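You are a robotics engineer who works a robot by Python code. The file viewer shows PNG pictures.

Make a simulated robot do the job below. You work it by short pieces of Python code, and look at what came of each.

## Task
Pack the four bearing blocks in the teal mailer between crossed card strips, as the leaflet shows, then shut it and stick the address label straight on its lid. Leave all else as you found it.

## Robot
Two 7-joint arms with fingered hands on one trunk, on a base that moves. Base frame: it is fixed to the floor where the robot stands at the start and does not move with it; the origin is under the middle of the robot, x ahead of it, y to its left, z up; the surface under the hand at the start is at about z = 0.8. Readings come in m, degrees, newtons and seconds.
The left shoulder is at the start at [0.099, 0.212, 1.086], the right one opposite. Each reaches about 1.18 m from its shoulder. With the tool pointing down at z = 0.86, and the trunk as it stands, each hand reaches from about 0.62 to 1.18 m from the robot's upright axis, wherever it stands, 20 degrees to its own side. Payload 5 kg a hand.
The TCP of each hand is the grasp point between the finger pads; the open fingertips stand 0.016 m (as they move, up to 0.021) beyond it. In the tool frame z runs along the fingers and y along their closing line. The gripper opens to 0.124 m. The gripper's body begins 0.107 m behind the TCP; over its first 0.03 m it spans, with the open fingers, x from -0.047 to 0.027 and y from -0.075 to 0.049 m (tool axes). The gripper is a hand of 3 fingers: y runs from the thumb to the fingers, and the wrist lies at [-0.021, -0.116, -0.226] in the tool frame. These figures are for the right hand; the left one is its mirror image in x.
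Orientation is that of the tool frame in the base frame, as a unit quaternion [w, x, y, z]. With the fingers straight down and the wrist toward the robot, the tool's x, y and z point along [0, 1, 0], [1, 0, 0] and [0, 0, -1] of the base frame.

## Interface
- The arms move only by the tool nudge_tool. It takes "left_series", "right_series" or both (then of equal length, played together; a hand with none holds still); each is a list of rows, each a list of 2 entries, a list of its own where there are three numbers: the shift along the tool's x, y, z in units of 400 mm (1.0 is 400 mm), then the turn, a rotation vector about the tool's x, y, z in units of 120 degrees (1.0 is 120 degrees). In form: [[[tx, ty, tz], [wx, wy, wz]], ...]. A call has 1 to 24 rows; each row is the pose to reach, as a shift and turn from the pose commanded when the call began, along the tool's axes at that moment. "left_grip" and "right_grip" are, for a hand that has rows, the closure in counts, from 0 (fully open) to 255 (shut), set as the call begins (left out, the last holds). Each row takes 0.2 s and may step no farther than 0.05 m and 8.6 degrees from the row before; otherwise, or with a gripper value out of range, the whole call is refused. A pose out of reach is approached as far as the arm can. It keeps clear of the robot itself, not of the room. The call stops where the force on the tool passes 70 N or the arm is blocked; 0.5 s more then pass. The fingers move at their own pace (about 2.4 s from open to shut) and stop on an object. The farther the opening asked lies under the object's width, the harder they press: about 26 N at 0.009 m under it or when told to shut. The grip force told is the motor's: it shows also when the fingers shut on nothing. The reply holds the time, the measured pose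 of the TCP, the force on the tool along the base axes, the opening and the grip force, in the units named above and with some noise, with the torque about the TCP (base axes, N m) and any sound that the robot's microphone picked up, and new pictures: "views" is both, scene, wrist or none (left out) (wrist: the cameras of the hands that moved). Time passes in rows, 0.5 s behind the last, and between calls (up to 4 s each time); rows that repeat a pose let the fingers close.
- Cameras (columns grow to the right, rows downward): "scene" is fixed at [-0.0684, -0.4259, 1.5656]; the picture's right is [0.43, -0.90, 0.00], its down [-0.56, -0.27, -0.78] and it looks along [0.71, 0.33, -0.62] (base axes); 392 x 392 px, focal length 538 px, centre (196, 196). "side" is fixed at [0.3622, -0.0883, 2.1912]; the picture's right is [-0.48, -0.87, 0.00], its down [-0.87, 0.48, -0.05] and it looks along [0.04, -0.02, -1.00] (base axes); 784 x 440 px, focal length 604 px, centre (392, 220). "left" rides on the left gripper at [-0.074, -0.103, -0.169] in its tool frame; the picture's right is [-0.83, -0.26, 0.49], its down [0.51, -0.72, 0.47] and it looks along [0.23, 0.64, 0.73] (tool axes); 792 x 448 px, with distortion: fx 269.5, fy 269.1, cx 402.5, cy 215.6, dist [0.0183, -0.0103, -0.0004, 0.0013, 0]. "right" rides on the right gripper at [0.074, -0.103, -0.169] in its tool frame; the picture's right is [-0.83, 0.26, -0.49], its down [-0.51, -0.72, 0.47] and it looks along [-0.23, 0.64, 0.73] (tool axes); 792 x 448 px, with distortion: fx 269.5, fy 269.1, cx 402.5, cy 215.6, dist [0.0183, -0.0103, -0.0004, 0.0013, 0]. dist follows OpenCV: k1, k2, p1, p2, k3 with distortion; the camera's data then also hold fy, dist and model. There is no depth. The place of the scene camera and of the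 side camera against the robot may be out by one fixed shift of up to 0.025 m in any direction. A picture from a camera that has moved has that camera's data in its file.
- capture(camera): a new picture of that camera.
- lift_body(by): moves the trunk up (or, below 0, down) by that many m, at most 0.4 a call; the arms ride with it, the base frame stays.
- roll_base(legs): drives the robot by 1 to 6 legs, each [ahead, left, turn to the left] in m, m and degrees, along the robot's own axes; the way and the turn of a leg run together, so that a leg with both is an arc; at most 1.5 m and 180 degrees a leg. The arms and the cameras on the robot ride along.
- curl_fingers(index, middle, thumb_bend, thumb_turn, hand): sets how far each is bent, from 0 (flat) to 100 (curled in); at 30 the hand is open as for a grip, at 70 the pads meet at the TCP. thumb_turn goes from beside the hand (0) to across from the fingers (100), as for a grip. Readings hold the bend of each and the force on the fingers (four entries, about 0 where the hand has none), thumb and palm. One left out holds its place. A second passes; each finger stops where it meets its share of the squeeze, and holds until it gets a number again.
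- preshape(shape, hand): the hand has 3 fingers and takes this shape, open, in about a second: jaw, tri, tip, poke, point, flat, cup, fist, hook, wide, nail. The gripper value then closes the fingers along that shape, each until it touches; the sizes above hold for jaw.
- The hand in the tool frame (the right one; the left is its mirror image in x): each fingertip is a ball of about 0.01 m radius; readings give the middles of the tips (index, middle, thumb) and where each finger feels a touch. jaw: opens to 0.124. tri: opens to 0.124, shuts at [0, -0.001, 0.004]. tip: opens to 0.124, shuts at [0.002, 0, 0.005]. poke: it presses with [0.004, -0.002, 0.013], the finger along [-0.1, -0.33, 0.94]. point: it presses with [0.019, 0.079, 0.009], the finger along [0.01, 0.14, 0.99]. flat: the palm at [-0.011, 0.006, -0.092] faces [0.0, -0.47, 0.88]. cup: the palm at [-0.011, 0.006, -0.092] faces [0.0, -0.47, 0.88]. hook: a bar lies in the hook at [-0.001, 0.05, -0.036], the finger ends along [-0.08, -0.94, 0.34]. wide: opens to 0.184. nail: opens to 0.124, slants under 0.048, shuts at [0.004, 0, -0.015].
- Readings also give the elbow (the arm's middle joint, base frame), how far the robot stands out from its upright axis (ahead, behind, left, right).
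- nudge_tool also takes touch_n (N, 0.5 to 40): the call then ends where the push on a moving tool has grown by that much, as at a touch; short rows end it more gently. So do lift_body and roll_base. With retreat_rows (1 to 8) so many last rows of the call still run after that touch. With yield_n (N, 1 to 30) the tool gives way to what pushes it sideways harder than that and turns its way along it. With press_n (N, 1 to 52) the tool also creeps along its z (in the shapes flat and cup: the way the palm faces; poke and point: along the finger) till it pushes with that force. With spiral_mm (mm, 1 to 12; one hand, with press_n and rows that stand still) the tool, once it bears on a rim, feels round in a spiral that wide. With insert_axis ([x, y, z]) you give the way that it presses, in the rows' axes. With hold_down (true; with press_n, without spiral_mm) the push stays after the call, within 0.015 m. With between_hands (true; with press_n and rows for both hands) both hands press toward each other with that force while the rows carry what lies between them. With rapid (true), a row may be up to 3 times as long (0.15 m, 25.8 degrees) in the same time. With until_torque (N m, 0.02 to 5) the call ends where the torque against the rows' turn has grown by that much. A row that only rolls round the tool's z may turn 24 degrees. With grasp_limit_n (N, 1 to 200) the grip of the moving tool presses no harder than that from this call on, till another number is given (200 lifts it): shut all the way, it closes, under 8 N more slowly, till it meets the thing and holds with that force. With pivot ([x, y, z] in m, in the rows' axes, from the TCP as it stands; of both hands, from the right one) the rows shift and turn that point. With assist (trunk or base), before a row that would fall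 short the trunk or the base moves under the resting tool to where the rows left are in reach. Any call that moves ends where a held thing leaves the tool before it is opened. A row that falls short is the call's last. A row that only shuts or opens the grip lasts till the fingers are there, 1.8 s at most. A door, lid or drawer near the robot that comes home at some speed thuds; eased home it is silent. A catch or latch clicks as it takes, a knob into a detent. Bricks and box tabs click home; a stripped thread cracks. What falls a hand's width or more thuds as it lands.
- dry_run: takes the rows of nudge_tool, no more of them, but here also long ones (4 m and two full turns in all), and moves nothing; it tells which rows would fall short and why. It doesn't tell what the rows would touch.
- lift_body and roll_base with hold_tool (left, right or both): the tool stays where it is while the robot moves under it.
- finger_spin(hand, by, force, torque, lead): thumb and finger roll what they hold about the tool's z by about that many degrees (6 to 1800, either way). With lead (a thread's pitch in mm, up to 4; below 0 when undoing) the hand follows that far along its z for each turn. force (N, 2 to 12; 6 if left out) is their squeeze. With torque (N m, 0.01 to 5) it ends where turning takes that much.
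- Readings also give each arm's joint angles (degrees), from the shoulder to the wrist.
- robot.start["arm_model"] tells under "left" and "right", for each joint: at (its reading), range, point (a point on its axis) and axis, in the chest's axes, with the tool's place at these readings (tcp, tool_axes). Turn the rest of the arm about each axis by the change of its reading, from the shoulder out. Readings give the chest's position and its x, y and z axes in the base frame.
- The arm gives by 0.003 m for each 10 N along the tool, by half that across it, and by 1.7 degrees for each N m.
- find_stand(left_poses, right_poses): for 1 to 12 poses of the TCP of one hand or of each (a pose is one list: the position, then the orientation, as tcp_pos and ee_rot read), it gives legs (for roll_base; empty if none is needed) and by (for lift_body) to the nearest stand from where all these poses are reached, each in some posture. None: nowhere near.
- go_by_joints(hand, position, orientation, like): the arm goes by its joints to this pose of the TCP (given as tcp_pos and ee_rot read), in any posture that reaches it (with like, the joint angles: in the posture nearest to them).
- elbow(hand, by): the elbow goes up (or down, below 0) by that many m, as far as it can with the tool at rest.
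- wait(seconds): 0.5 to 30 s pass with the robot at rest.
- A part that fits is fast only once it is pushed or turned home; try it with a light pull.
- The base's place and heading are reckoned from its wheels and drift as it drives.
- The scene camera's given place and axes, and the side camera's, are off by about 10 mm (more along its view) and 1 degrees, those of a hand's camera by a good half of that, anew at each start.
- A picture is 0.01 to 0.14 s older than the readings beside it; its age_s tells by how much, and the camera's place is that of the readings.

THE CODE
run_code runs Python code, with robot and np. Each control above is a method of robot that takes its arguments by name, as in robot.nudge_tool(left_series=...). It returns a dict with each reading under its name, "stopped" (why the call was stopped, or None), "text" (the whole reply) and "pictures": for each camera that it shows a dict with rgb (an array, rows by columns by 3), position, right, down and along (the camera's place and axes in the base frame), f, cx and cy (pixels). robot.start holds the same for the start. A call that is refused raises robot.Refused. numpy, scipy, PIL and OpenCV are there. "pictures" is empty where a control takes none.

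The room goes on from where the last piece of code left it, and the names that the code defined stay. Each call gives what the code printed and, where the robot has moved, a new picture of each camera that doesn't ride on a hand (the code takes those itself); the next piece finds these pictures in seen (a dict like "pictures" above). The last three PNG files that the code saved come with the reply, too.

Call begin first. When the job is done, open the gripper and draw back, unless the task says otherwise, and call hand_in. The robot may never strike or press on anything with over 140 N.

Request:
begin()

```text
The code runs in /workdir/runs/start0.
clock: 0.0
left_tcp_pos: [0.789, -0.0933, 1.074]
left_ee_rot: [0.001, 0.707, 0.707, 0.001]
left_force: [0.2, 0.5, 0.5]
left_wrist_torque: [-0.01, -0.01, -0.02]
left_grip_width: 0.1234
left_grasp_force: 0.1
left_shape: jaw
left_bend: [30.0, 30.0, 30.0, 97.0]
left_finger forces: [0.1, 0.0, 0.0, 0.0, 0.0, 0.1]
left_fingertips: [[-0.0092, 0.0711, 0.0041], [0.016, 0.0717, 0.0049], [0.0, -0.0722, 0.0019]]
left_joint angles: [115.3, 8.5, -48.5, 95.0, 39.5, -115.2, 56.0]
left_elbow: [0.573, 0.2561, 1.0184]
right_tcp_pos: [0.5264, -0.5467, 1.0524]
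right_ee_rot: [0.0, 0.707, 0.707, 0.0]
right_force: [0.2, -0.2, 0.6]
right_wrist_torque: [-0.01, -0.04, 0.0]
right_grip_width: 0.1237
right_grasp_force: 0.2
right_shape: jaw
right_bend: [30.0, 30.0, 30.0, 97.0]
right_finger forces: [0.0, 0.1, 0.0, 0.0, 0.1, 0.0]
right_fingertips: [[0.0098, 0.071, 0.0042], [-0.0161, 0.0715, 0.0047], [-0.0002, -0.0721, 0.0013]]
right_joint angles: [52.7, 146.7, -34.7, 121.9, -32.0, 24.9, 164.3]
right_elbow: [0.017, -0.4944, 1.4669]
trunk travel left (down, up): [-0.275, 0.288]
robot x, y, heading: [0.0019, -0.0007, 0.1]
stands out: [0.884, 0.297, 0.339, 0.647]
chest position: [0.0838, 0.0002, 1.099]
chest axes: [[0.8074, 0.0, -0.59], [0.0, 1.0, 0.0], [0.59, 0.0, 0.8074]]
at 0 s; pictures: scene, side
```

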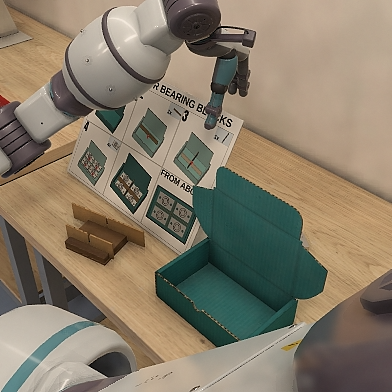

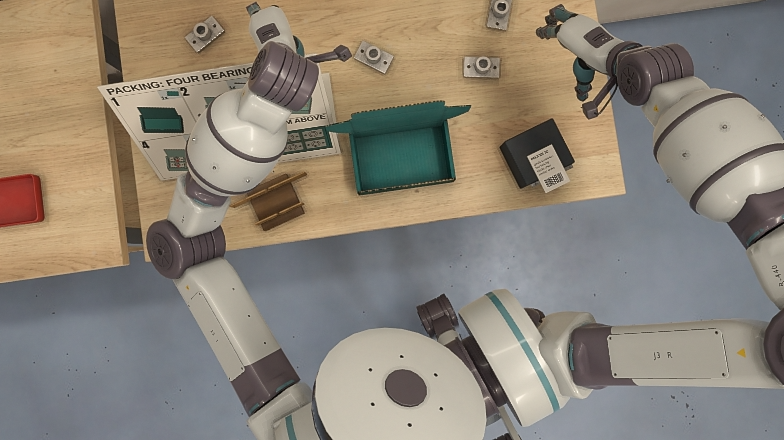

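```python
import numpy as np, cv2
from PIL import Image
print(robot.start.keys())
print(robot.start["arm_model"])
def save(p,name,scale=1,crop=None):
    im=p['rgb'] if isinstance(p,dict) else p
    if crop: im=im[crop[1]:crop[3],crop[0]:crop[2]]
    im=Image.fromarray(np.asarray(im).astype(np.uint8))
    if scale!=1: im=im.resize((int(im.width*scale),int(im.height*scale)),Image.LANCZOS)
    im.save(name)
P=robot.start['pictures']
for k,v in P.items(): print(k,{a:b for a,b in v.items() if a!='rgb'})
save(P['scene'],'scene.png',3)
l=robot.capture(camera='left'); r=robot.capture(camera='right')
print(l.keys())
print(l['text'])
save(l['pictures']['left'],'l.png',1.5); save(r['pictures']['right'],'r.png',1.5)
```

```text
dict_keys(['stopped', 'text', 'clock', 'left_tcp_pos', 'left_ee_rot', 'left_force', 'left_wrist_torque', 'left_grip_width', 'left_grasp_force', 'left_shape', 'left_bend', 'left_finger forces', 'left_fingertips', 'left_joint angles', 'left_elbow', 'right_tcp_pos', 'right_ee_rot', 'right_force', 'right_wrist_torque', 'right_grip_width', 'right_grasp_force', 'right_shape', 'right_bend', 'right_finger forces', 'right_fingertips', 'right_joint angles', 'right_elbow', 'trunk travel left (down, up)', 'robot x, y, heading', 'stands out', 'chest position', 'chest axes', 'pictures', 'arm_model'])
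{'left': {'at': [115.29, 8.54, -48.46, 95.03, 39.45, -115.17, 56.0], 'range': [[-66.0, 170.0], [-23.0, 147.0], [-147.0, 147.0], [2.0, 144.0], [-164.0, 164.0], [-115.0, 115.0], [-172.0, 172.0]], 'point': [[0.02, 0.1279, 0.0], [0.02, 0.2117, 0.0], [0.1483, 0.233, 0.0606], [0.4412, 0.2562, 0.2254], [0.4358, 0.1531, 0.3284], [0.3576, -0.0722, 0.5108], [0.4102, -0.0722, 0.4949]], 'axis': [[0.0, -1.0, 0.0], [-0.4272, 0.0, 0.9041], [-0.8941, -0.1485, -0.4225], [0.4088, -0.6558, -0.6347], [0.2605, 0.7504, -0.6076], [-0.2401, -0.5592, -0.7935], [-0.9571, 0.0, 0.2896]], 'slides': [False, False, False, False, False, False, False], 'tcp': [0.5841, -0.0935, 0.3971], 'tool_axes': [[0.0, 1.0, 0.0], [0.8073, 0.0, 0.5901], [0.5901, 0.0, -0.8073]]}, 'right': {'at': [52.65, 146.68, -34.74, 121.88, -31.96, 24.92, 164.28], 'range': [[-66.0, 170.0], [-23.0, 147.0], [-147.0, 147.0], [2.0, 144.0], [-164.0, 164.0], [-115.0, 115.0], [-172.0, 172.0]], 'point': [[0.02, -0.128, 0.0], [0.02, -0.2117, 0.0], [-0.0753, -0.2906, 0.0727], [-0.271, -0.4917, 0.2591], [-0.1378, -0.5336, 0.3011], [0.1581, -0.5678, 0.3389], [0.2108, -0.5678, 0.323]], 'axis': [[0.0, -1.0, 0.0], [-0.6066, 0.0, -0.795], [-0.6643, -0.5494, 0.5069], [-0.0133, 0.6867, 0.7269], [0.9855, -0.1141, 0.1258], [0.0784, 0.9626, 0.2593], [0.9572, 0.0001, -0.2894]], 'slides': [False, False, False, False, False, False, False], 'tcp': [0.3847, -0.5465, 0.2252], 'tool_axes': [[0.0, 1.0, 0.0001], [0.8072, 0.0, 0.5903], [0.5903, 0.0001, -0.8072]]}}
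scene {'position': array([-0.0684, -0.4259,  1.5656]), 'right': array([ 0.4276, -0.904 ,  0.    ]), 'down': array([-0.5635, -0.2665, -0.782 ]), 'along': array([ 0.7069,  0.3344, -0.6233]), 'f': 538.5, 'cx': 196.0, 'cy': 196.0, 'age_s': 0.125}
right {'position': array([ 0.4242, -0.4729,  1.2218]), 'right': array([ 0.2617, -0.8298,  0.4929]), 'down': array([-0.721 , -0.5077, -0.4716]), 'along': array([ 0.6416, -0.232 , -0.7312]), 'f': 269.5, 'cx': 402.5, 'cy': 215.6, 'fy': 269.1, 'dist': array([ 0.0183, -0.0103, -0.0004,  0.0013,  0.    ]), 'model': 'radial', 'age_s': 0.11}
left {'position': array([ 0.6867, -0.1682,  1.2424]), 'right': array([-0.2622, -0.8301, -0.492 ]), 'down': array([-0.7212,  0.5074, -0.4717]), 'along': array([ 0.6412,  0.2311, -0.7317]), 'f': 269.5, 'cx': 402.5, 'cy': 215.6, 'fy': 269.1, 'dist': array([ 0.0183, -0.0103, -0.0004,  0.0013,  0.    ]), 'model': 'radial', 'age_s': 0.122}
side {'position': array([ 0.3622, -0.0883,  2.1912]), 'right': array([-0.4844, -0.8748,  0.    ]), 'down': array([-0.8737,  0.4838, -0.0512]), 'along': array([ 0.0448, -0.0248, -0.9987]), 'f': 604.4, 'cx': 392.0, 'cy': 220.0, 'age_s': 0.105}
dict_keys(['stopped', 'text', 'taken', 'pictures'])
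taken
at 0 s; pictures: scene.png, l.png, r.png
```

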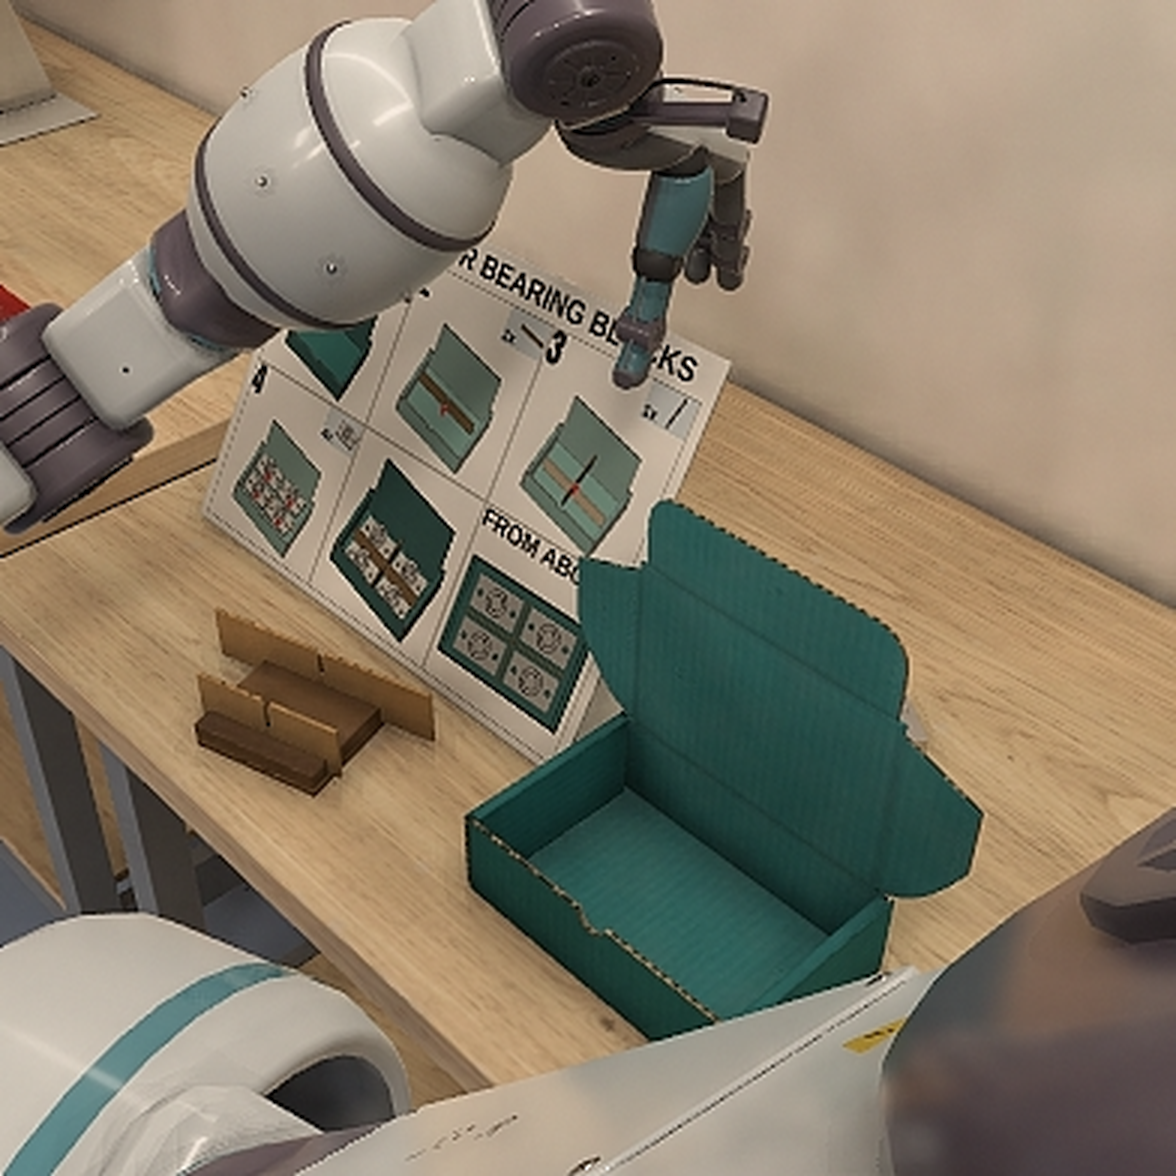

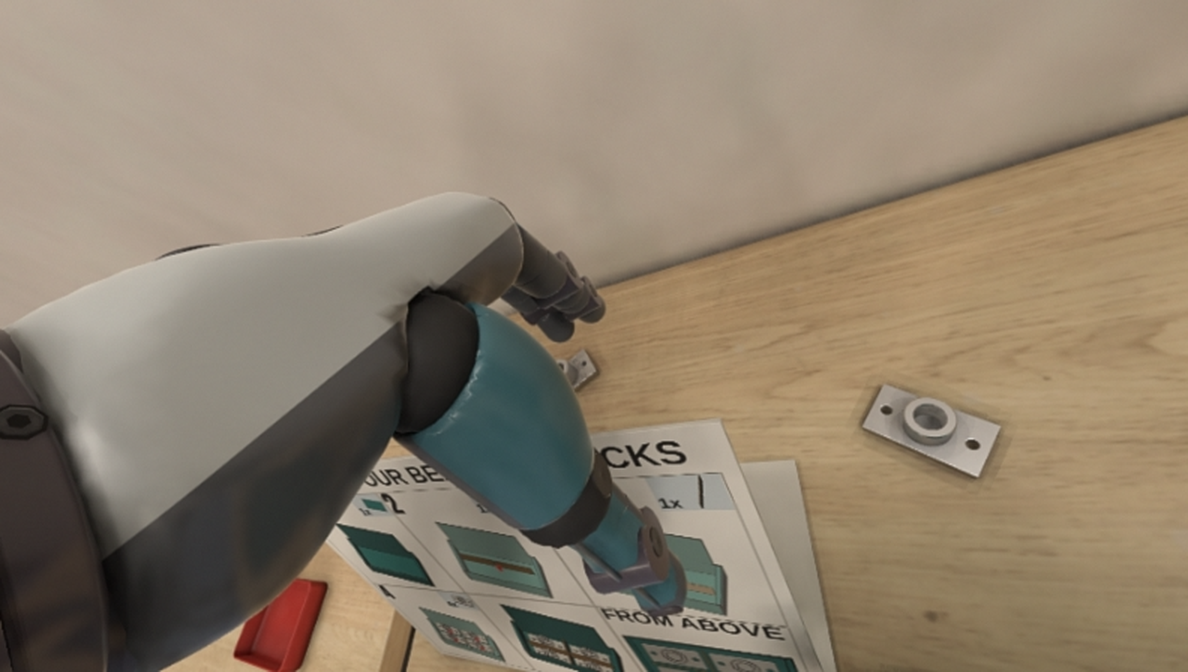

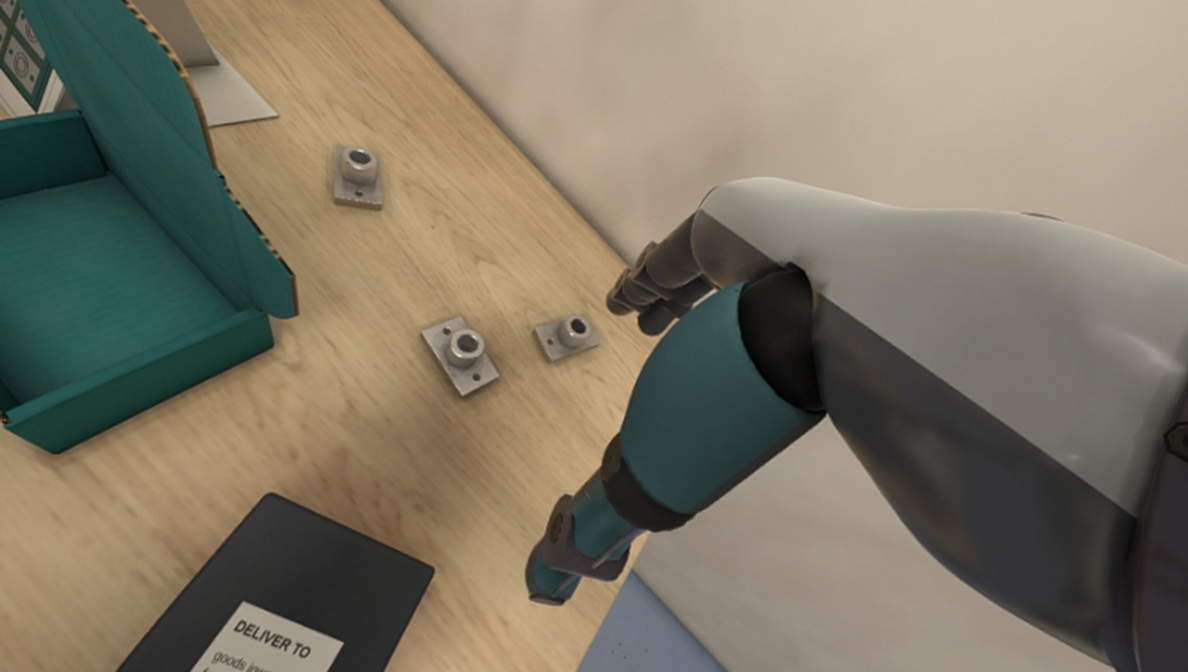

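```python
from scipy.spatial.transform import Rotation as Rot, Slerp
np.set_printoptions(precision=4,suppress=True,linewidth=160)
S=dict(robot.start)
def q2R(q): return Rot.from_quat([q[1],q[2],q[3],q[0]]).as_matrix()
def R2q(R):
    q=Rot.from_matrix(R).as_quat(); return [float(q[3]),float(q[0]),float(q[1]),float(q[2])]
def ray(p,u,v):
    fy=p.get('fy',p['f'])
    if 'dist' in p:
        K=np.array([[p['f'],0,p['cx']],[0,fy,p['cy']],[0,0,1.]])
        x,y=cv2.undistortPoints(np.array([[[u,v]]],float),K,np.array(p['dist'],float))[0,0]
    else: x,y=(u-p['cx'])/p['f'],(v-p['cy'])/fy
    d=np.array(p['along'])+x*np.array(p['right'])+y*np.array(p['down'])
    return np.array(p['position']),d/np.linalg.norm(d)
def onz(p,u,v,z):
    o,d=ray(p,u,v); return o+d*(z-o[2])/d[2]
def proj(p,X):
    X=np.atleast_2d(np.array(X,float))-np.array(p['position'])
    c=np.stack([X@np.array(p['right']),X@np.array(p['down']),X@np.array(p['along'])],1)
    x=c[:,0]/c[:,2]; y=c[:,1]/c[:,2]
    if 'dist' in p:
        k1,k2,p1,p2,k3=p['dist']; r2=x*x+y*y; f=1+k1*r2+k2*r2*r2+k3*r2**3
        x,y=x*f+2*p1*x*y+p2*(r2+2*x*x), y*f+p1*(r2+2*y*y)+2*p2*x*y
    return np.stack([p['cx']+p['f']*x,p['cy']+p.get('fy',p['f'])*y],1)
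def tri(obs):
    A=np.zeros((3,3));b=np.zeros(3);rs=[]
    for p,u,v in obs:
        o,d=ray(p,u,v);M=np.eye(3)-np.outer(d,d);A+=M;b+=M@o;rs.append((o,M))
    X=np.linalg.solve(A,b); return X,[float(np.linalg.norm(M@(X-o))) for o,M in rs]
def zoom(p,name,crop,scale,grid=None,marks=None):
    im=np.asarray(p['rgb'] if isinstance(p,dict) else p).astype(np.uint8)
    x0,y0,x1,y1=crop
    x0=max(0,x0);y0=max(0,y0);x1=min(im.shape[1],x1);y1=min(im.shape[0],y1)
    out=cv2.resize(im[y0:y1,x0:x1],None,fx=scale,fy=scale,interpolation=cv2.INTER_CUBIC)
    if grid:
        for x in range((x0//grid+1)*grid,x1,grid):
            X=int((x-x0+.5)*scale); cv2.line(out,(X,0),(X,12),(255,255,0),1); cv2.putText(out,str(x),(X-12,24),0,0.4,(255,255,0),1)
            for y in range((y0//grid+1)*grid,y1,grid):
                Y=int((y-y0+.5)*scale); cv2.circle(out,(X,Y),1,(255,255,0),-1)
        for y in range((y0//grid+1)*grid,y1,grid):
            Y=int((y-y0+.5)*scale); cv2.line(out,(0,Y),(12,Y),(255,255,0),1); cv2.putText(out,str(y),(14,Y+4),0,0.4,(255,255,0),1)
    if marks is not None:
        for m in marks:
            cv2.drawMarker(out,(int((m[0]-x0+.5)*scale),int((m[1]-y0+.5)*scale)),(255,0,0),cv2.MARKER_CROSS,9,1)
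    Image.fromarray(out).save(name)
P0=P
zoom(P['side'],'a.png',(90,0,350,240),5,20)
zoom(P['side'],'b.png',(320,0,640,240),4,20)
zoom(P['scene'],'c.png',(50,70,260,280),6,20)
```

```text
at 0 s; pictures: a.png, b.png, c.png
```

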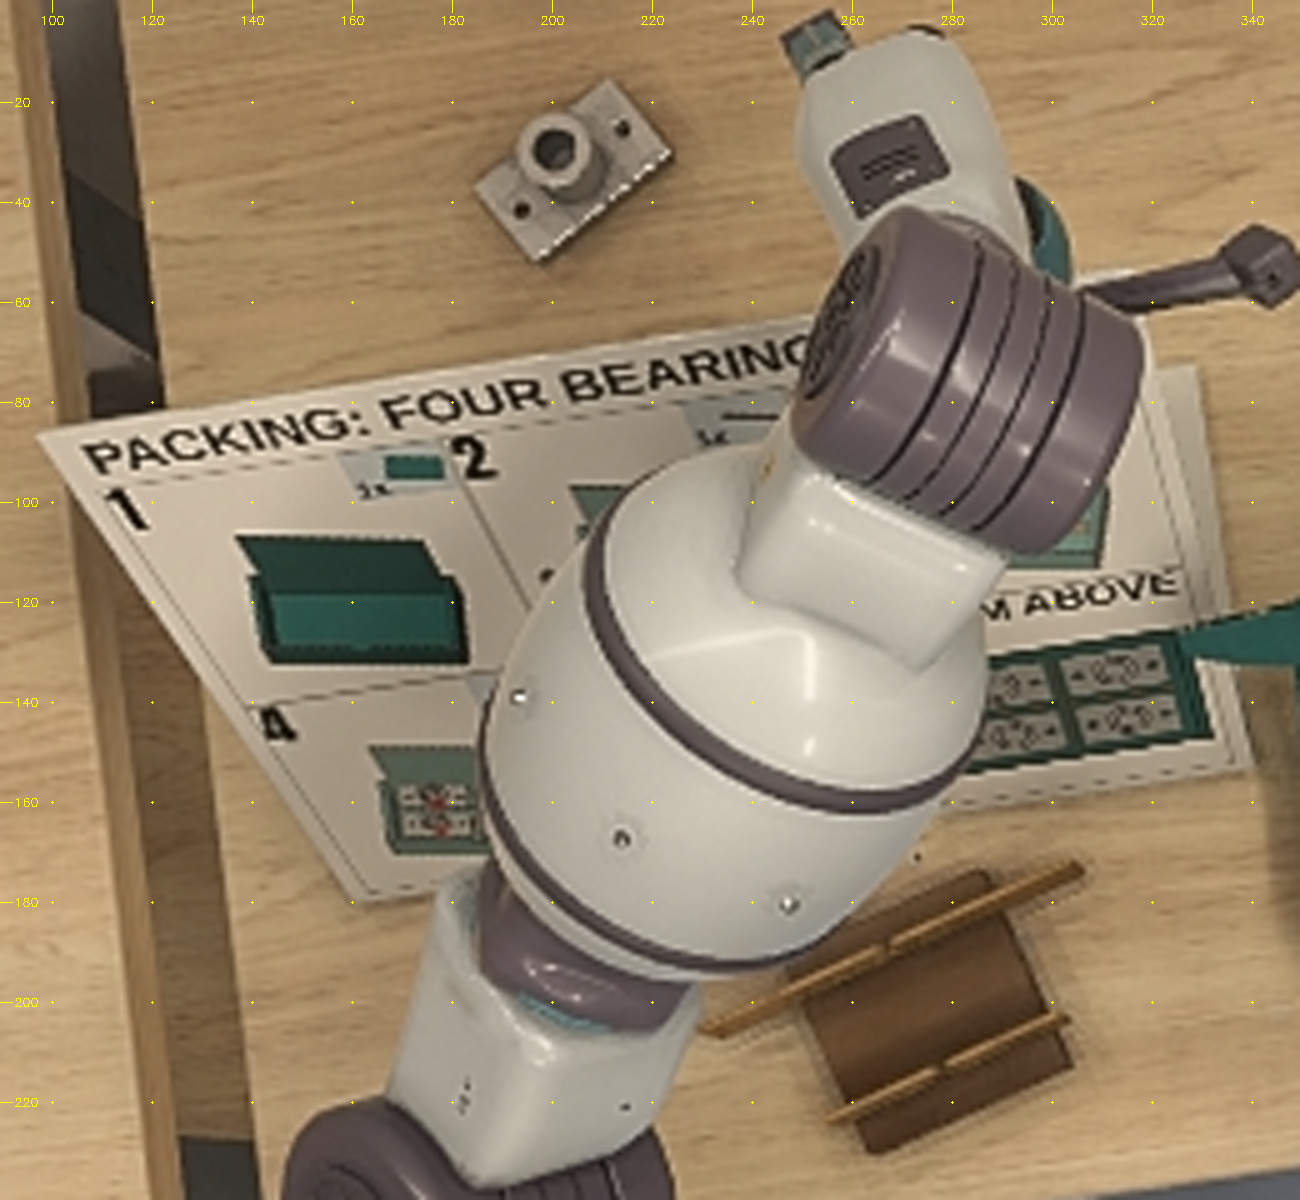

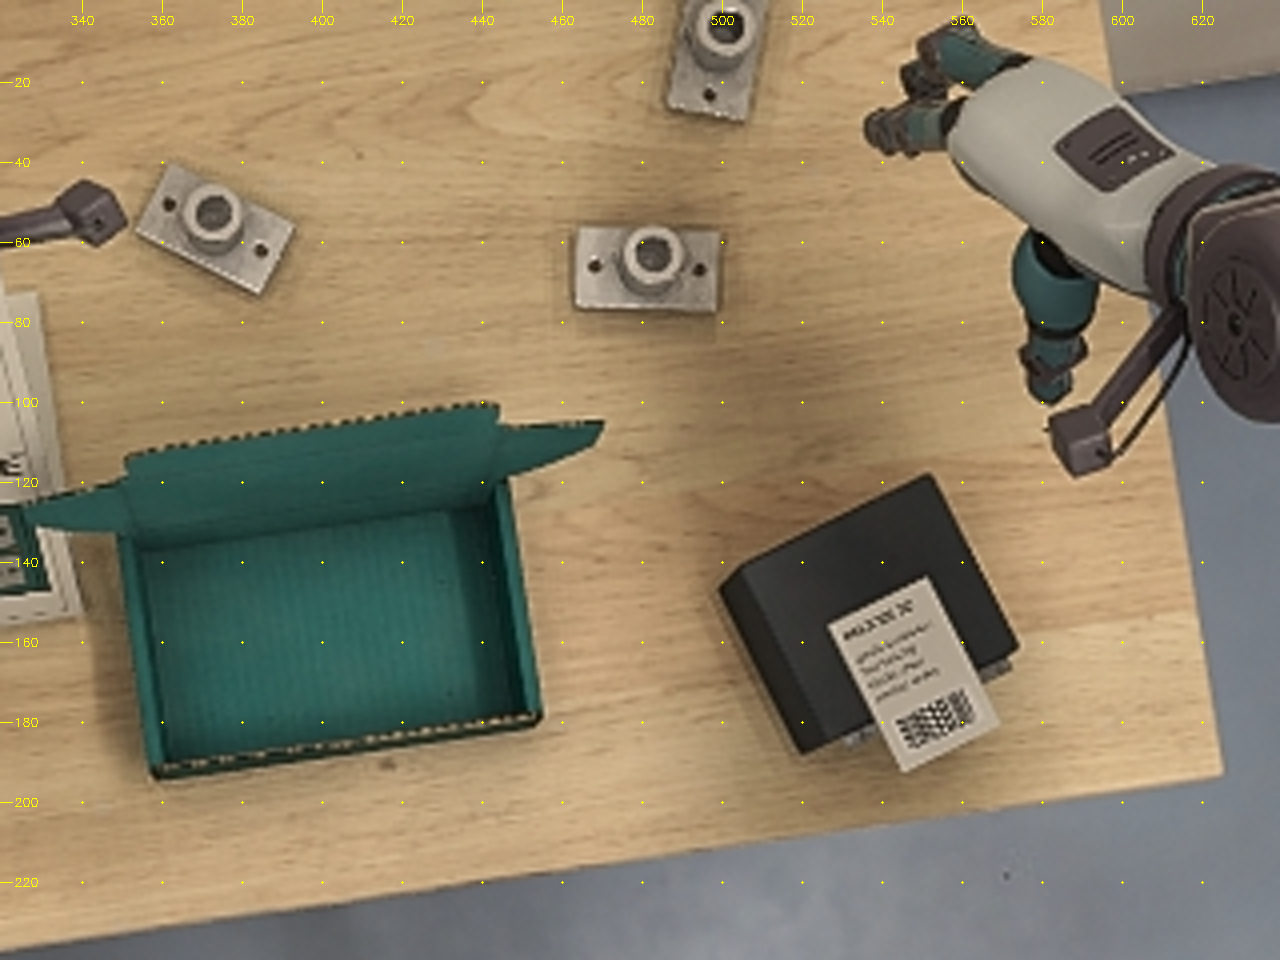

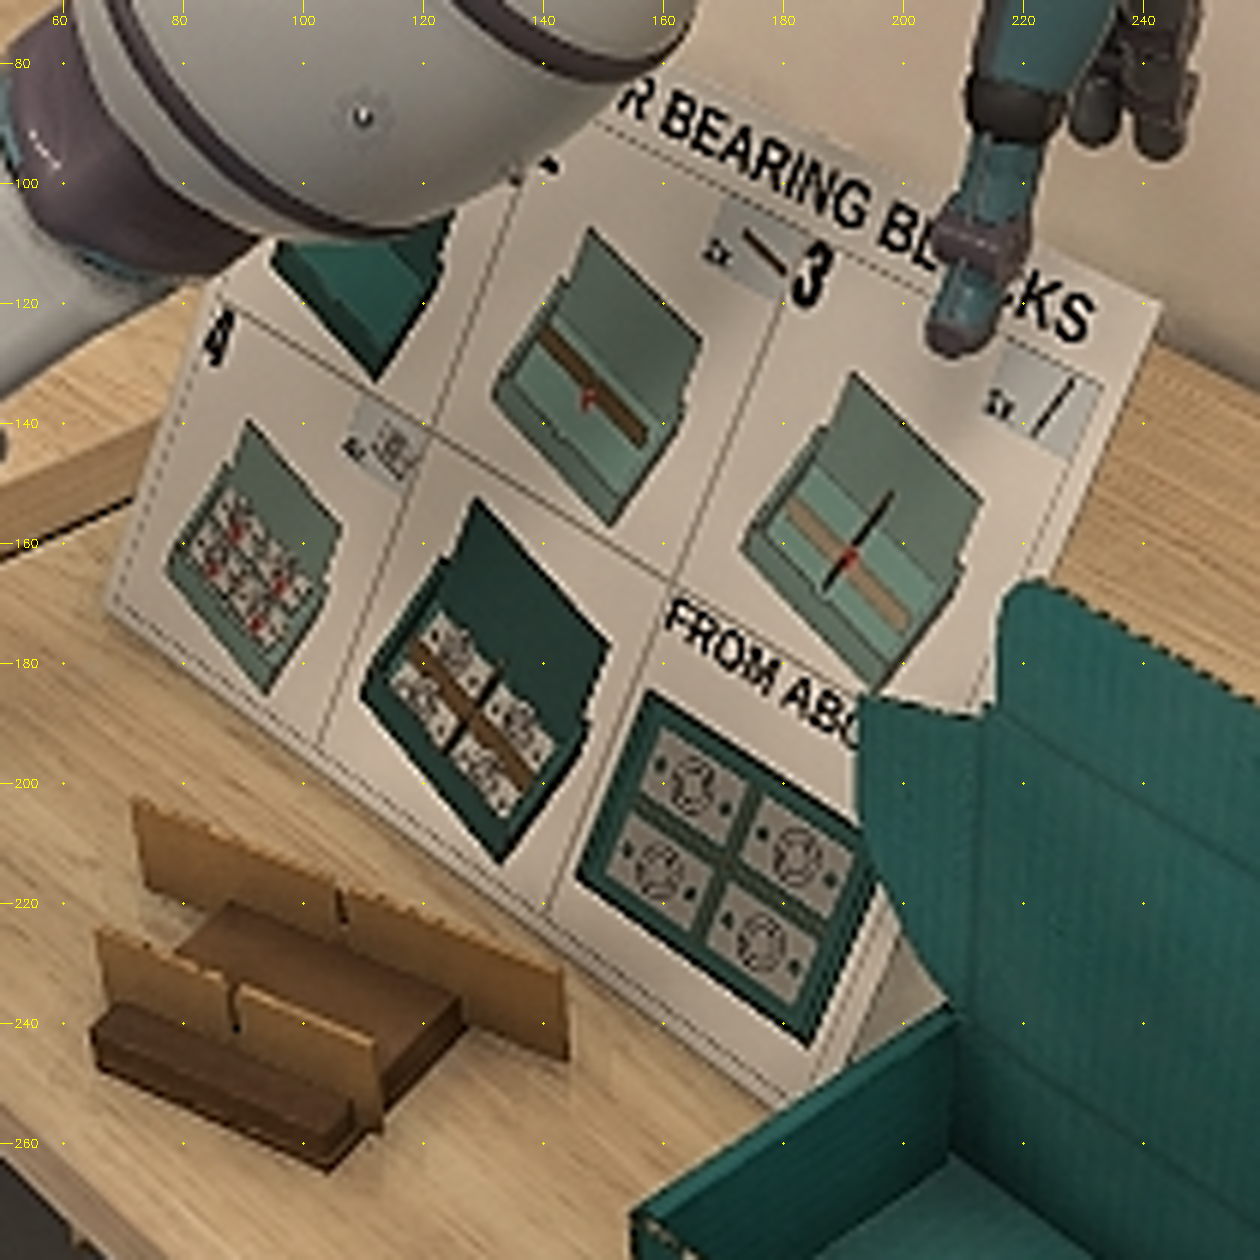

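```python
sc,sd,cl,cr=P0['scene'],P0['side'],P0['left'],P0['right']
print('blk B', tri([(sd,373,53.5),(cl,930/1.5,413/1.5),(cr,359/1.5,157/1.5)]))
print('blk B lr', tri([(cl,930/1.5,413/1.5),(cr,359/1.5,157/1.5)]))
print('blk C', tri([(sd,482.5,63.5),(cr,465/1.5,343/1.5)]))
print('blk D', tri([(sd,501,6),(cr,577/1.5,326/1.5)]))
print('box FL top', tri([(sd,357,192),(sc,467/3,815/3)]))
print('box BL floor', tri([(sd,356,137),(sc,627/3,786/3)]))
print('box BL floor', tri([(cr,108/1.5,172/1.5),(sc,627/3,786/3)]))
print('box BR top', tri([(sd,446,119),(sc,890/3,898/3),(cr,267/1.5,313/1.5)]))
print('long strip R top', tri([(sd,305.5,173.5),(sc,143,231)]))
print('long strip L top', tri([(sd,229,206),(sc,72,203)]))
print('short strip R top', tri([(sd,302,203.5),(sc,112,243.5)]))
print('short strip L top', tri([(sd,255,224),(sc,65.5,224.5)]))
print('leaflet bottom L', tri([(sd,160,179),(sc,67,172)]))
print('leaflet top R', tri([(cl,720/1.5,420/1.5),(sc,243,120)]))
for n,(u,v) in dict(table_corner=(625,193),table_fl=(145,260),lab=(548,168),A=(204,34)).items(): print(n,onz(sd,u,v,0.8))
```

```text
blk B (array([ 0.7698, -0.2658,  0.8559]), [0.0004965301411979345, 0.0039908365298089166, 0.00391146859179522])
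blk B lr (array([ 0.7695, -0.2661,  0.8561]), [0.003939349331776438, 0.003939349331776446])
blk C (array([ 0.6274, -0.4643,  0.8636]), [0.0032620265161218743, 0.0032620265161217568])
blk D (array([ 0.7242, -0.565 ,  0.8541]), [0.005645666846403818, 0.005645666846403864])
box FL top (array([ 0.5103, -0.0787,  0.858 ]), [0.006076942472486731, 0.006076942472486694])
box BL floor (array([ 0.6289, -0.135 ,  0.7987]), [0.009619805498724739, 0.009619805498724756])
box BL floor (array([ 0.6348, -0.1205,  0.7948]), [0.007238885929379512, 0.00723888592937938])
box BR top (array([ 0.559 , -0.3269,  0.8622]), [0.008041833662933583, 0.009467556836285676, 0.006381321301961206])
long strip R top (array([0.6036, 0.0016, 0.8484]), [0.005753581780234433, 0.005753581780234529])
long strip L top (array([0.6234, 0.1868, 0.8404]), [0.005769613107817278, 0.005769613107817246])
short strip R top (array([0.549 , 0.0402, 0.8456]), [0.00509575243189316, 0.005095752431892942])
short strip L top (array([0.5586, 0.1549, 0.8436]), [0.006513553395210783, 0.006513553395210787])
leaflet bottom L (array([0.7652, 0.3089, 0.7911]), [0.007732303596378397, 0.0077323035963785145])
leaflet top R (array([ 0.7603, -0.139 ,  1.0515]), [0.007534564497747863, 0.007534564497747875])
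table_corner [ 0.2185 -0.624   0.8   ]
table_fl [0.6189 0.418  0.8   ]
lab [ 0.3551 -0.4972  0.8   ]
A [1.0194 0.051  0.8   ]
at 0 s; pictures: none, as the robot has not moved
```

```python
import time
CMD={}
def upd(r):
    for k,v in r.items():
        if k!='pictures': S[k]=v
    return r
def meas(h): return np.array(S[h+'_tcp_pos'],float),q2R(S[h+'_ee_rot'])
def sync(h=None):
    for k in ([h] if h else ['left','right']): CMD[k]=meas(k)
sync()
def st(h=None):
    for k in ([h] if h else ['left','right']):
        p,R=meas(k)
        print(k,'p',p,'y',R[:,1].round(3),'z',R[:,2].round(3),'F',S[k+'_force'],'T',S[k+'_wrist_torque'],'w',S[k+'_grip_width'],'gf',S[k+'_grasp_force'],'\n    q',S[k+'_joint angles'],'elb',S[k+'_elbow'])
    if S.get('stopped'): print('STOPPED:',S['stopped'])
r=upd(robot.lift_body(by=0.25)); print(r['text']); sync()
```

```text
clock: 3.6
left_tcp_pos: [0.7892, -0.0948, 1.3208]
left_ee_rot: [-0.003, 0.707, 0.707, -0.002]
left_force: [0.9, -0.6, -1.4]
left_wrist_torque: [-0.03, 0.06, -0.04]
left_grip_width: 0.1234
left_grasp_force: 0.1
left_shape: jaw
left_bend: [30.0, 30.0, 30.0, 97.0]
left_finger forces: [0.0, 0.0, 0.0, 0.1, 0.0, 0.0]
left_fingertips: [[-0.0092, 0.0711, 0.0041], [0.016, 0.0717, 0.0049], [0.0, -0.0722, 0.0019]]
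left_joint angles: [91.0, 2.4, -40.8, 84.6, 28.0, -112.3, 44.1]
left_elbow: [0.5081, 0.2114, 1.2496]
right_tcp_pos: [0.5278, -0.547, 1.3008]
right_ee_rot: [-0.002, 0.707, 0.707, 0.001]
right_force: [0.9, 0.3, 0.2]
right_wrist_torque: [-0.01, 0.05, 0.02]
right_grip_width: 0.1237
right_grasp_force: 0.0
right_shape: jaw
right_bend: [30.0, 30.0, 30.0, 97.0]
right_finger forces: [0.1, 0.0, 0.0, 0.1, 0.1, 0.1]
right_fingertips: [[0.0098, 0.071, 0.0042], [-0.0161, 0.0715, 0.0047], [-0.0002, -0.0721, 0.0013]]
right_joint angles: [21.2, 146.2, -28.7, 115.7, -25.8, 22.9, 161.9]
right_elbow: [0.0252, -0.4936, 1.7293]
trunk travel left (down, up): [-0.525, 0.038]
robot x, y, heading: [0.0021, -0.0007, 0.1]
stands out: [0.886, 0.26, 0.295, 0.65]
chest position: [0.017, -0.0005, 1.3457]
chest axes: [[0.9646, 0.0001, -0.2637], [-0.0001, 1.0, 0.0002], [0.2637, -0.0002, 0.9646]]
at 4 s; pictures: scene, side
```

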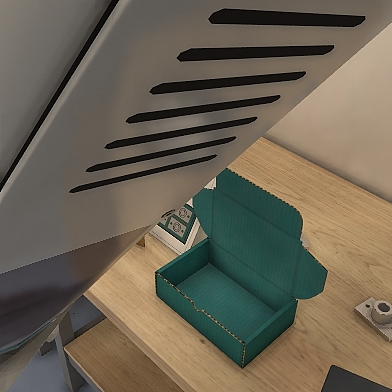

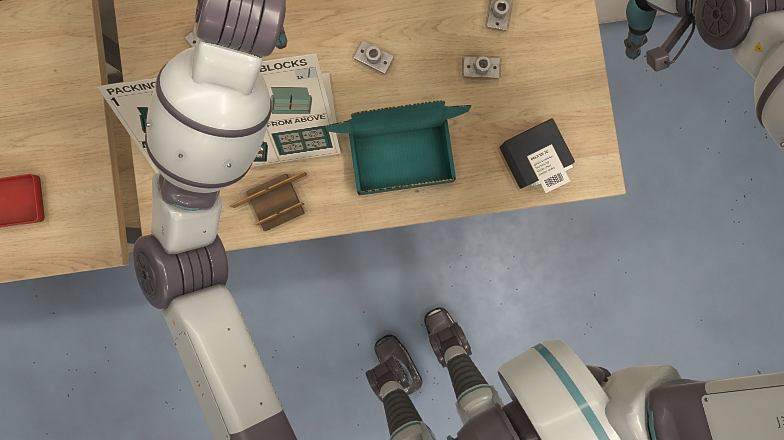

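```python
from scipy.optimize import least_squares
AM=robot.start['arm_model']
def chest(): return np.array(S['chest position'],float),np.array(S['chest axes'],float).T
def fk(h,q,ch=None,full=False):
    m=AM[h]; cp,cR=ch if ch is not None else chest()
    R=np.eye(3);t=np.zeros(3);pts=[];Ts=[]
    for i in range(7):
        a=np.array(m['axis'][i]);a/=np.linalg.norm(a);p=np.array(m['point'][i])
        pts.append(cp+cR@(R@p+t))
        th=np.radians(q[i]-m['at'][i]);K=np.array([[0,-a[2],a[1]],[a[2],0,-a[0]],[-a[1],a[0],0]])
        Ri=np.eye(3)+np.sin(th)*K+(1-np.cos(th))*K@K
        t=t+R@(p-Ri@p);R=R@Ri; Ts.append((cR@R,cp+cR@t))
    P=cp+cR@(R@np.array(m['tcp'])+t);RR=cR@R@np.array(m['tool_axes']).T
    return (P,RR,np.array(pts),Ts) if full else (P,RR)
def ik(h,p,R,q0,ch=None,w=2e-4,mar=3):
    rg=np.array(AM[h]['range']);lo=rg[:,0]+mar;hi=rg[:,1]-mar;q0=np.clip(np.array(q0,float),lo+.01,hi-.01)
    def f(q):
        P,RR=fk(h,q,ch);return np.r_[P-p,0.3*Rot.from_matrix(RR@R.T).as_rotvec(),w*np.radians(q-q0)*10]
    s=least_squares(f,q0,bounds=(lo,hi),x_scale=50,max_nfev=80)
    e=f(s.x);return s.x,np.linalg.norm(e[:6])
for h in ['left','right']:
    P_,R_,pts,_=fk(h,S[h+'_joint angles'],full=True);print(P_,S[h+'_tcp_pos'],R_.round(3));print(pts)
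    print('in tool',(pts-P_)@R_)
# table frame
TH=np.radians(-21.0)
U=np.array([np.cos(TH),np.sin(TH),0]);V=np.array([-np.sin(TH),np.cos(TH),0]);Z=np.array([0,0,1.])
def Rdown(yaw,tilt=0,roll=0):
    # yaw: heading of tool y (deg); tilt>0: fingers point ahead (along tool y); roll about heading
    c,s=np.cos(np.radians(yaw)),np.sin(np.radians(yaw))
    y=np.array([c,s,0]);z=np.array([0,0,-1.]);x=np.cross(y,z)
    R=np.stack([x,y,z],1)
    return R@Rot.from_euler('y',roll,degrees=True).as_matrix()@Rot.from_euler('x',-tilt,degrees=True).as_matrix()
print(Rdown(0,20))
r=robot.capture(camera='side');
cl=robot.capture(camera='left')['pictures']['left']; cr=robot.capture(camera='right')['pictures']['right']
save(cl,'l.png',1.5);save(cr,'r.png',1.5)
```

```text
[ 0.7901 -0.0947  1.3207] [0.7892, -0.0948, 1.3208] [[ 0.002  1.    -0.003]
 [ 1.    -0.002  0.003]
 [ 0.002 -0.003 -1.   ]]
[[ 0.0363  0.1274  1.3405]
 [ 0.0363  0.2112  1.3405]
 [ 0.1752  0.2172  1.3051]
 [ 0.5072  0.2079  1.2486]
 [ 0.584   0.1202  1.3363]
 [ 0.6751 -0.0738  1.5465]
 [ 0.7081 -0.0737  1.5026]]
in tool [[ 0.221  -0.7542 -0.0167]
 [ 0.3048 -0.7544 -0.0165]
 [ 0.3109 -0.6153  0.0184]
 [ 0.302  -0.2832  0.0737]
 [ 0.2146 -0.2065 -0.0144]
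 [ 0.0213 -0.1158 -0.2254]
 [ 0.0213 -0.0827 -0.1816]]
[ 0.5285 -0.5467  1.2996] [0.5278, -0.547, 1.3008] [[-0.     1.    -0.003]
 [ 1.     0.     0.005]
 [ 0.005 -0.003 -1.   ]]
[[ 0.0363 -0.1285  1.3404]
 [ 0.0363 -0.2122  1.3404]
 [ 0.024  -0.2921  1.4589]
 [ 0.0276 -0.4929  1.7294]
 [ 0.1587 -0.5338  1.6804]
 [ 0.4134 -0.5691  1.5254]
 [ 0.4464 -0.5689  1.4813]]
in tool [[ 0.4186 -0.4922 -0.0371]
 [ 0.3349 -0.4922 -0.0375]
 [ 0.2555 -0.5049 -0.1564]
 [ 0.0561 -0.5022 -0.4279]
 [ 0.0149 -0.371  -0.3796]
 [-0.0213 -0.1158 -0.2255]
 [-0.0213 -0.0826 -0.1816]]
[[ 0.      0.9397  0.342 ]
 [ 1.      0.      0.    ]
 [ 0.      0.342  -0.9397]]
at 4 s; pictures: l.png, r.png
```

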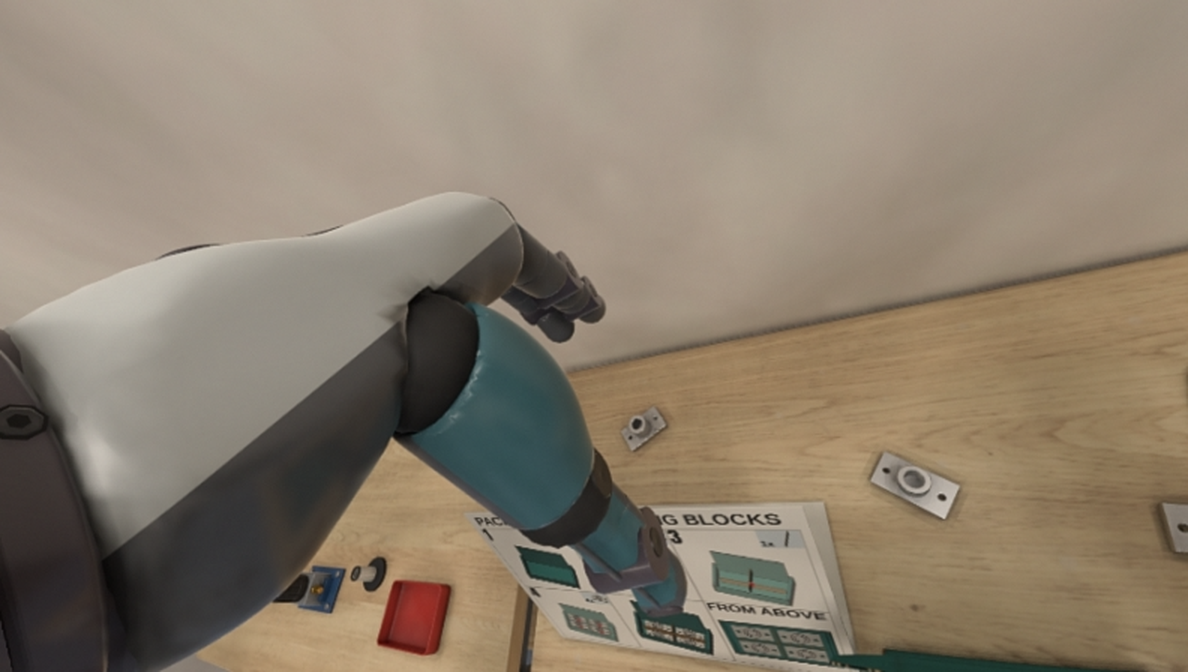

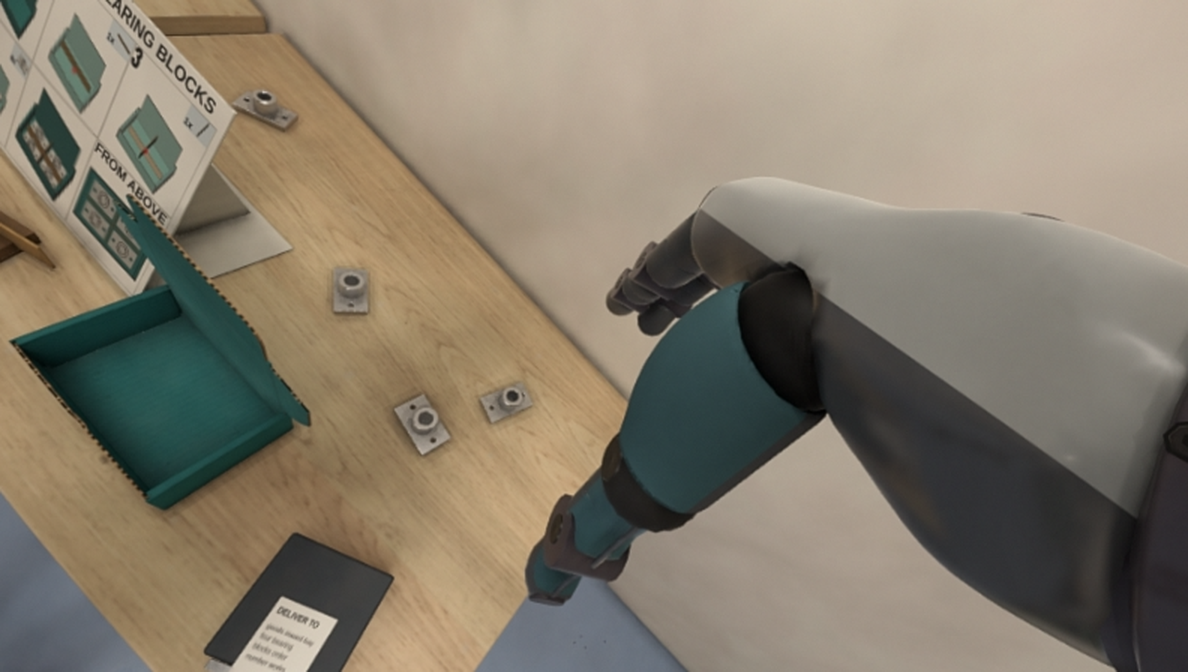

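```python
def T(u,v,z): return U*u+V*v+Z*z
def uv(p): p=np.array(p); return np.array([p@U,p@V,p[2]])
rng=np.random.default_rng(0)
def iks(h,p,R,ch=None,n=8,seeds=()):
    rg=np.array(AM[h]['range']);out=[]
    for q0 in list(seeds)+[rng.uniform(rg[:,0]*.8,rg[:,1]*.8) for _ in range(n)]:
        q,e=ik(h,p,R,q0,ch,w=2e-5)
        if e<1e-3:
            out.append((min((q-rg[:,0]).min(),(rg[:,1]-q).min()),q))
    out.sort(key=lambda t:-t[0]);return out
def chat(back,turn,hi,side=0):
    cp,cR=(np.array([0.017,0,1.3457]),np.array([[0.9646,0,-0.2637],[0,1,0],[0.2637,0,0.9646]]).T) if hi else (np.array([0.0838,0,1.099]),np.array([[0.8074,0,-0.59],[0,1,0],[0.59,0,0.8074]]).T)
    Rz=Rot.from_euler('z',turn,degrees=True).as_matrix()
    return Rz@cp-U*back+V*side,Rz@cR
tests=[('left',T(.52,.3,.84),-6),('left',T(.572,0,.84),-21),('left',T(.572,0,.84),-111),('right',T(.572,0,.84),69),('right',T(.572,0,.84),-21),('left',T(.915,.406,.84),-90),('right',T(.88,-.27,.84),-21),('right',T(.5,-.32,.87),0)]
t0=time.time()
for back,hi in [(0,1),(0.15,1),(0.15,0)]:
    ch=chat(back,-21,hi);print('back',back,'hi',hi)
    for h,p,yaw in tests:
        o=iks(h,p,Rdown(yaw),ch,n=6)
        print('  ',h,uv(p),yaw,[(round(m),q.round(0).tolist(),fk(h,q,ch,True)[2][3].round(2).tolist()) for m,q in o[:1]])
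print(time.time()-t0)
```

```text
back 0 hi 1
   left [0.52 0.3  0.84] -6 [(11, [-55.0, 134.0, 18.0, 129.0, 14.0, -57.0, 135.0], [0.54, 0.38, 1.43])]
   left [0.572 0.    0.84 ] -21 [(26, [74.0, 35.0, -93.0, 118.0, 21.0, -83.0, 90.0], [0.53, 0.28, 1.13])]
   left [0.572 0.    0.84 ] -111 [(37, [45.0, 27.0, -43.0, 103.0, 66.0, -78.0, -43.0], [0.4, 0.28, 0.98])]
   right [0.572 0.    0.84 ] 69 [(35, [43.0, 26.0, -40.0, 103.0, 65.0, -80.0, -44.0], [0.11, -0.47, 0.96])]
   right [0.572 0.    0.84 ] -21 [(26, [65.0, 34.0, -82.0, 118.0, 17.0, -86.0, 82.0], [0.17, -0.55, 1.08])]
   left [0.915 0.406 0.84 ] -90 []
   right [ 0.88 -0.27  0.84] -21 [(62, [72.0, 39.0, -67.0, 73.0, 42.0, -52.0, 40.0], [0.17, -0.59, 1.13])]
   right [ 0.5  -0.32  0.87] 0 [(16, [60.0, 81.0, -78.0, 128.0, 35.0, -40.0, 48.0], [-0.13, -0.68, 1.27])]
back 0.15 hi 1
   left [0.52 0.3  0.84] -6 [(34, [46.0, 53.0, -49.0, 110.0, 24.0, -72.0, 65.0], [0.27, 0.52, 1.09])]
   left [0.572 0.    0.84 ] -21 [(45, [89.0, 29.0, -102.0, 98.0, 33.0, -66.0, 87.0], [0.43, 0.28, 1.21])]
   left [0.572 0.    0.84 ] -111 [(46, [67.0, 25.0, -60.0, 77.0, -97.0, 68.0, 126.0], [0.37, 0.28, 1.08])]
   right [0.572 0.    0.84 ] 69 [(38, [59.0, 20.0, -46.0, 77.0, -107.0, 77.0, 124.0], [0.08, -0.41, 1.03])]
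   right [0.572 0.    0.84 ] -21 [(45, [80.0, 30.0, -91.0, 98.0, 29.0, -70.0, 80.0], [0.11, -0.49, 1.16])]
   left [0.915 0.406 0.84 ] -90 []
   right [ 0.88 -0.27  0.84] -21 [(7, [86.0, 9.0, -57.0, 9.0, 59.0, -38.0, -2.0], [0.23, -0.36, 1.2])]
   right [ 0.5  -0.32  0.87] 0 [(35, [40.0, 59.0, -38.0, 109.0, 50.0, -54.0, 18.0], [-0.2, -0.58, 1.11])]
back 0.15 hi 0
   left [0.52 0.3  0.84] -6 [(15, [-9.0, 121.0, 34.0, 129.0, 56.0, -60.0, 93.0], [0.37, 0.51, 1.25])]
   left [0.572 0.    0.84 ] -21 [(24, [115.0, 34.0, -80.0, 117.0, 47.0, -91.0, 79.0], [0.5, 0.29, 1.01])]
   left [0.572 0.    0.84 ] -111 [(38, [102.0, 34.0, -59.0, 99.0, 91.0, -77.0, -32.0], [0.48, 0.3, 0.93])]
   right [0.572 0.    0.84 ] 69 [(45, [114.0, 38.0, -76.0, 99.0, 101.0, -66.0, -33.0], [0.15, -0.57, 1.01])]
   right [0.572 0.    0.84 ] -21 [(26, [118.0, 34.0, -84.0, 117.0, 48.0, -89.0, 81.0], [0.18, -0.55, 1.04])]
   left [0.915 0.406 0.84 ] -90 []
   right [ 0.88 -0.27  0.84] -21 [(37, [100.0, 25.0, -34.0, 64.0, 35.0, -78.0, 17.0], [0.2, -0.5, 0.92])]
   right [ 0.5  -0.32  0.87] 0 [(18, [-32.0, 101.0, 67.0, 126.0, -106.0, 54.0, -148.0], [-0.18, -0.66, 1.12])]
47.53242635726929
at 4 s; pictures: none, as the robot has not moved
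```

```python
r=upd(robot.roll_base(legs=[[0,0,-21.0],[-0.08,0,0]])); print(r['stopped'],S['robot x, y, heading'],S['chest position']); sync(); st()
def goj(h,p,R,like=None):
    kw=dict(hand=h,position=[float(x) for x in p],orientation=R2q(R))
    if like is not None: kw['like']=[float(x) for x in like]
    r=upd(robot.go_by_joints(**kw)); sync(h); return r
p=T(.55,-.35,1.15);R=Rdown(-21)
q,e=ik('right',p,R,[60,50,-60,100,35,-70,50]);print(q,e,fk('right',q,full=True)[2][3])
p2=T(.5,.35,1.15)
q2,e=ik('left',p2,R,[60,50,-60,100,35,-70,50]);print(q2,e,fk('left',q2,full=True)[2][3])
```

```text
None [-0.0793, 0.0276, -20.7] [-0.0626, 0.023, 1.3473]
left p [ 0.6276 -0.3372  1.3241] y [ 0.936 -0.353 -0.001] z [ 0.001  0.003 -1.   ] F [-0.2, 0.1, -0.2] T [-0.01, -0.01, 0.0] w 0.1238 gf 0.0 
    q [91.1, 2.4, -40.9, 84.6, 28.0, -112.3, 44.1] elb [0.4728, 0.0445, 1.2489]
right p [ 0.2241 -0.6684  1.3023] y [ 0.936 -0.352  0.003] z [ 0.003 -0.001 -1.   ] F [-0.3, 0.1, 0.5] T [-0.03, -0.01, 0.02] w 0.1238 gf 0.1 
    q [21.3, 146.3, -28.8, 115.9, -25.9, 22.6, 161.9] elb [-0.2237, -0.4373, 1.7313]
[ 70.842   71.703  -45.8556 122.4342  60.6915 -78.806   45.8188] 1.0441451622729642e-05 [-0.1282 -0.6552  1.264 ]
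[ 69.7482  76.9307 -46.1461 128.8802  62.207  -76.9411  48.9206] 1.2205802468812985e-05 [0.3075 0.6016 1.2852]
at 6 s; pictures: scene, side
```

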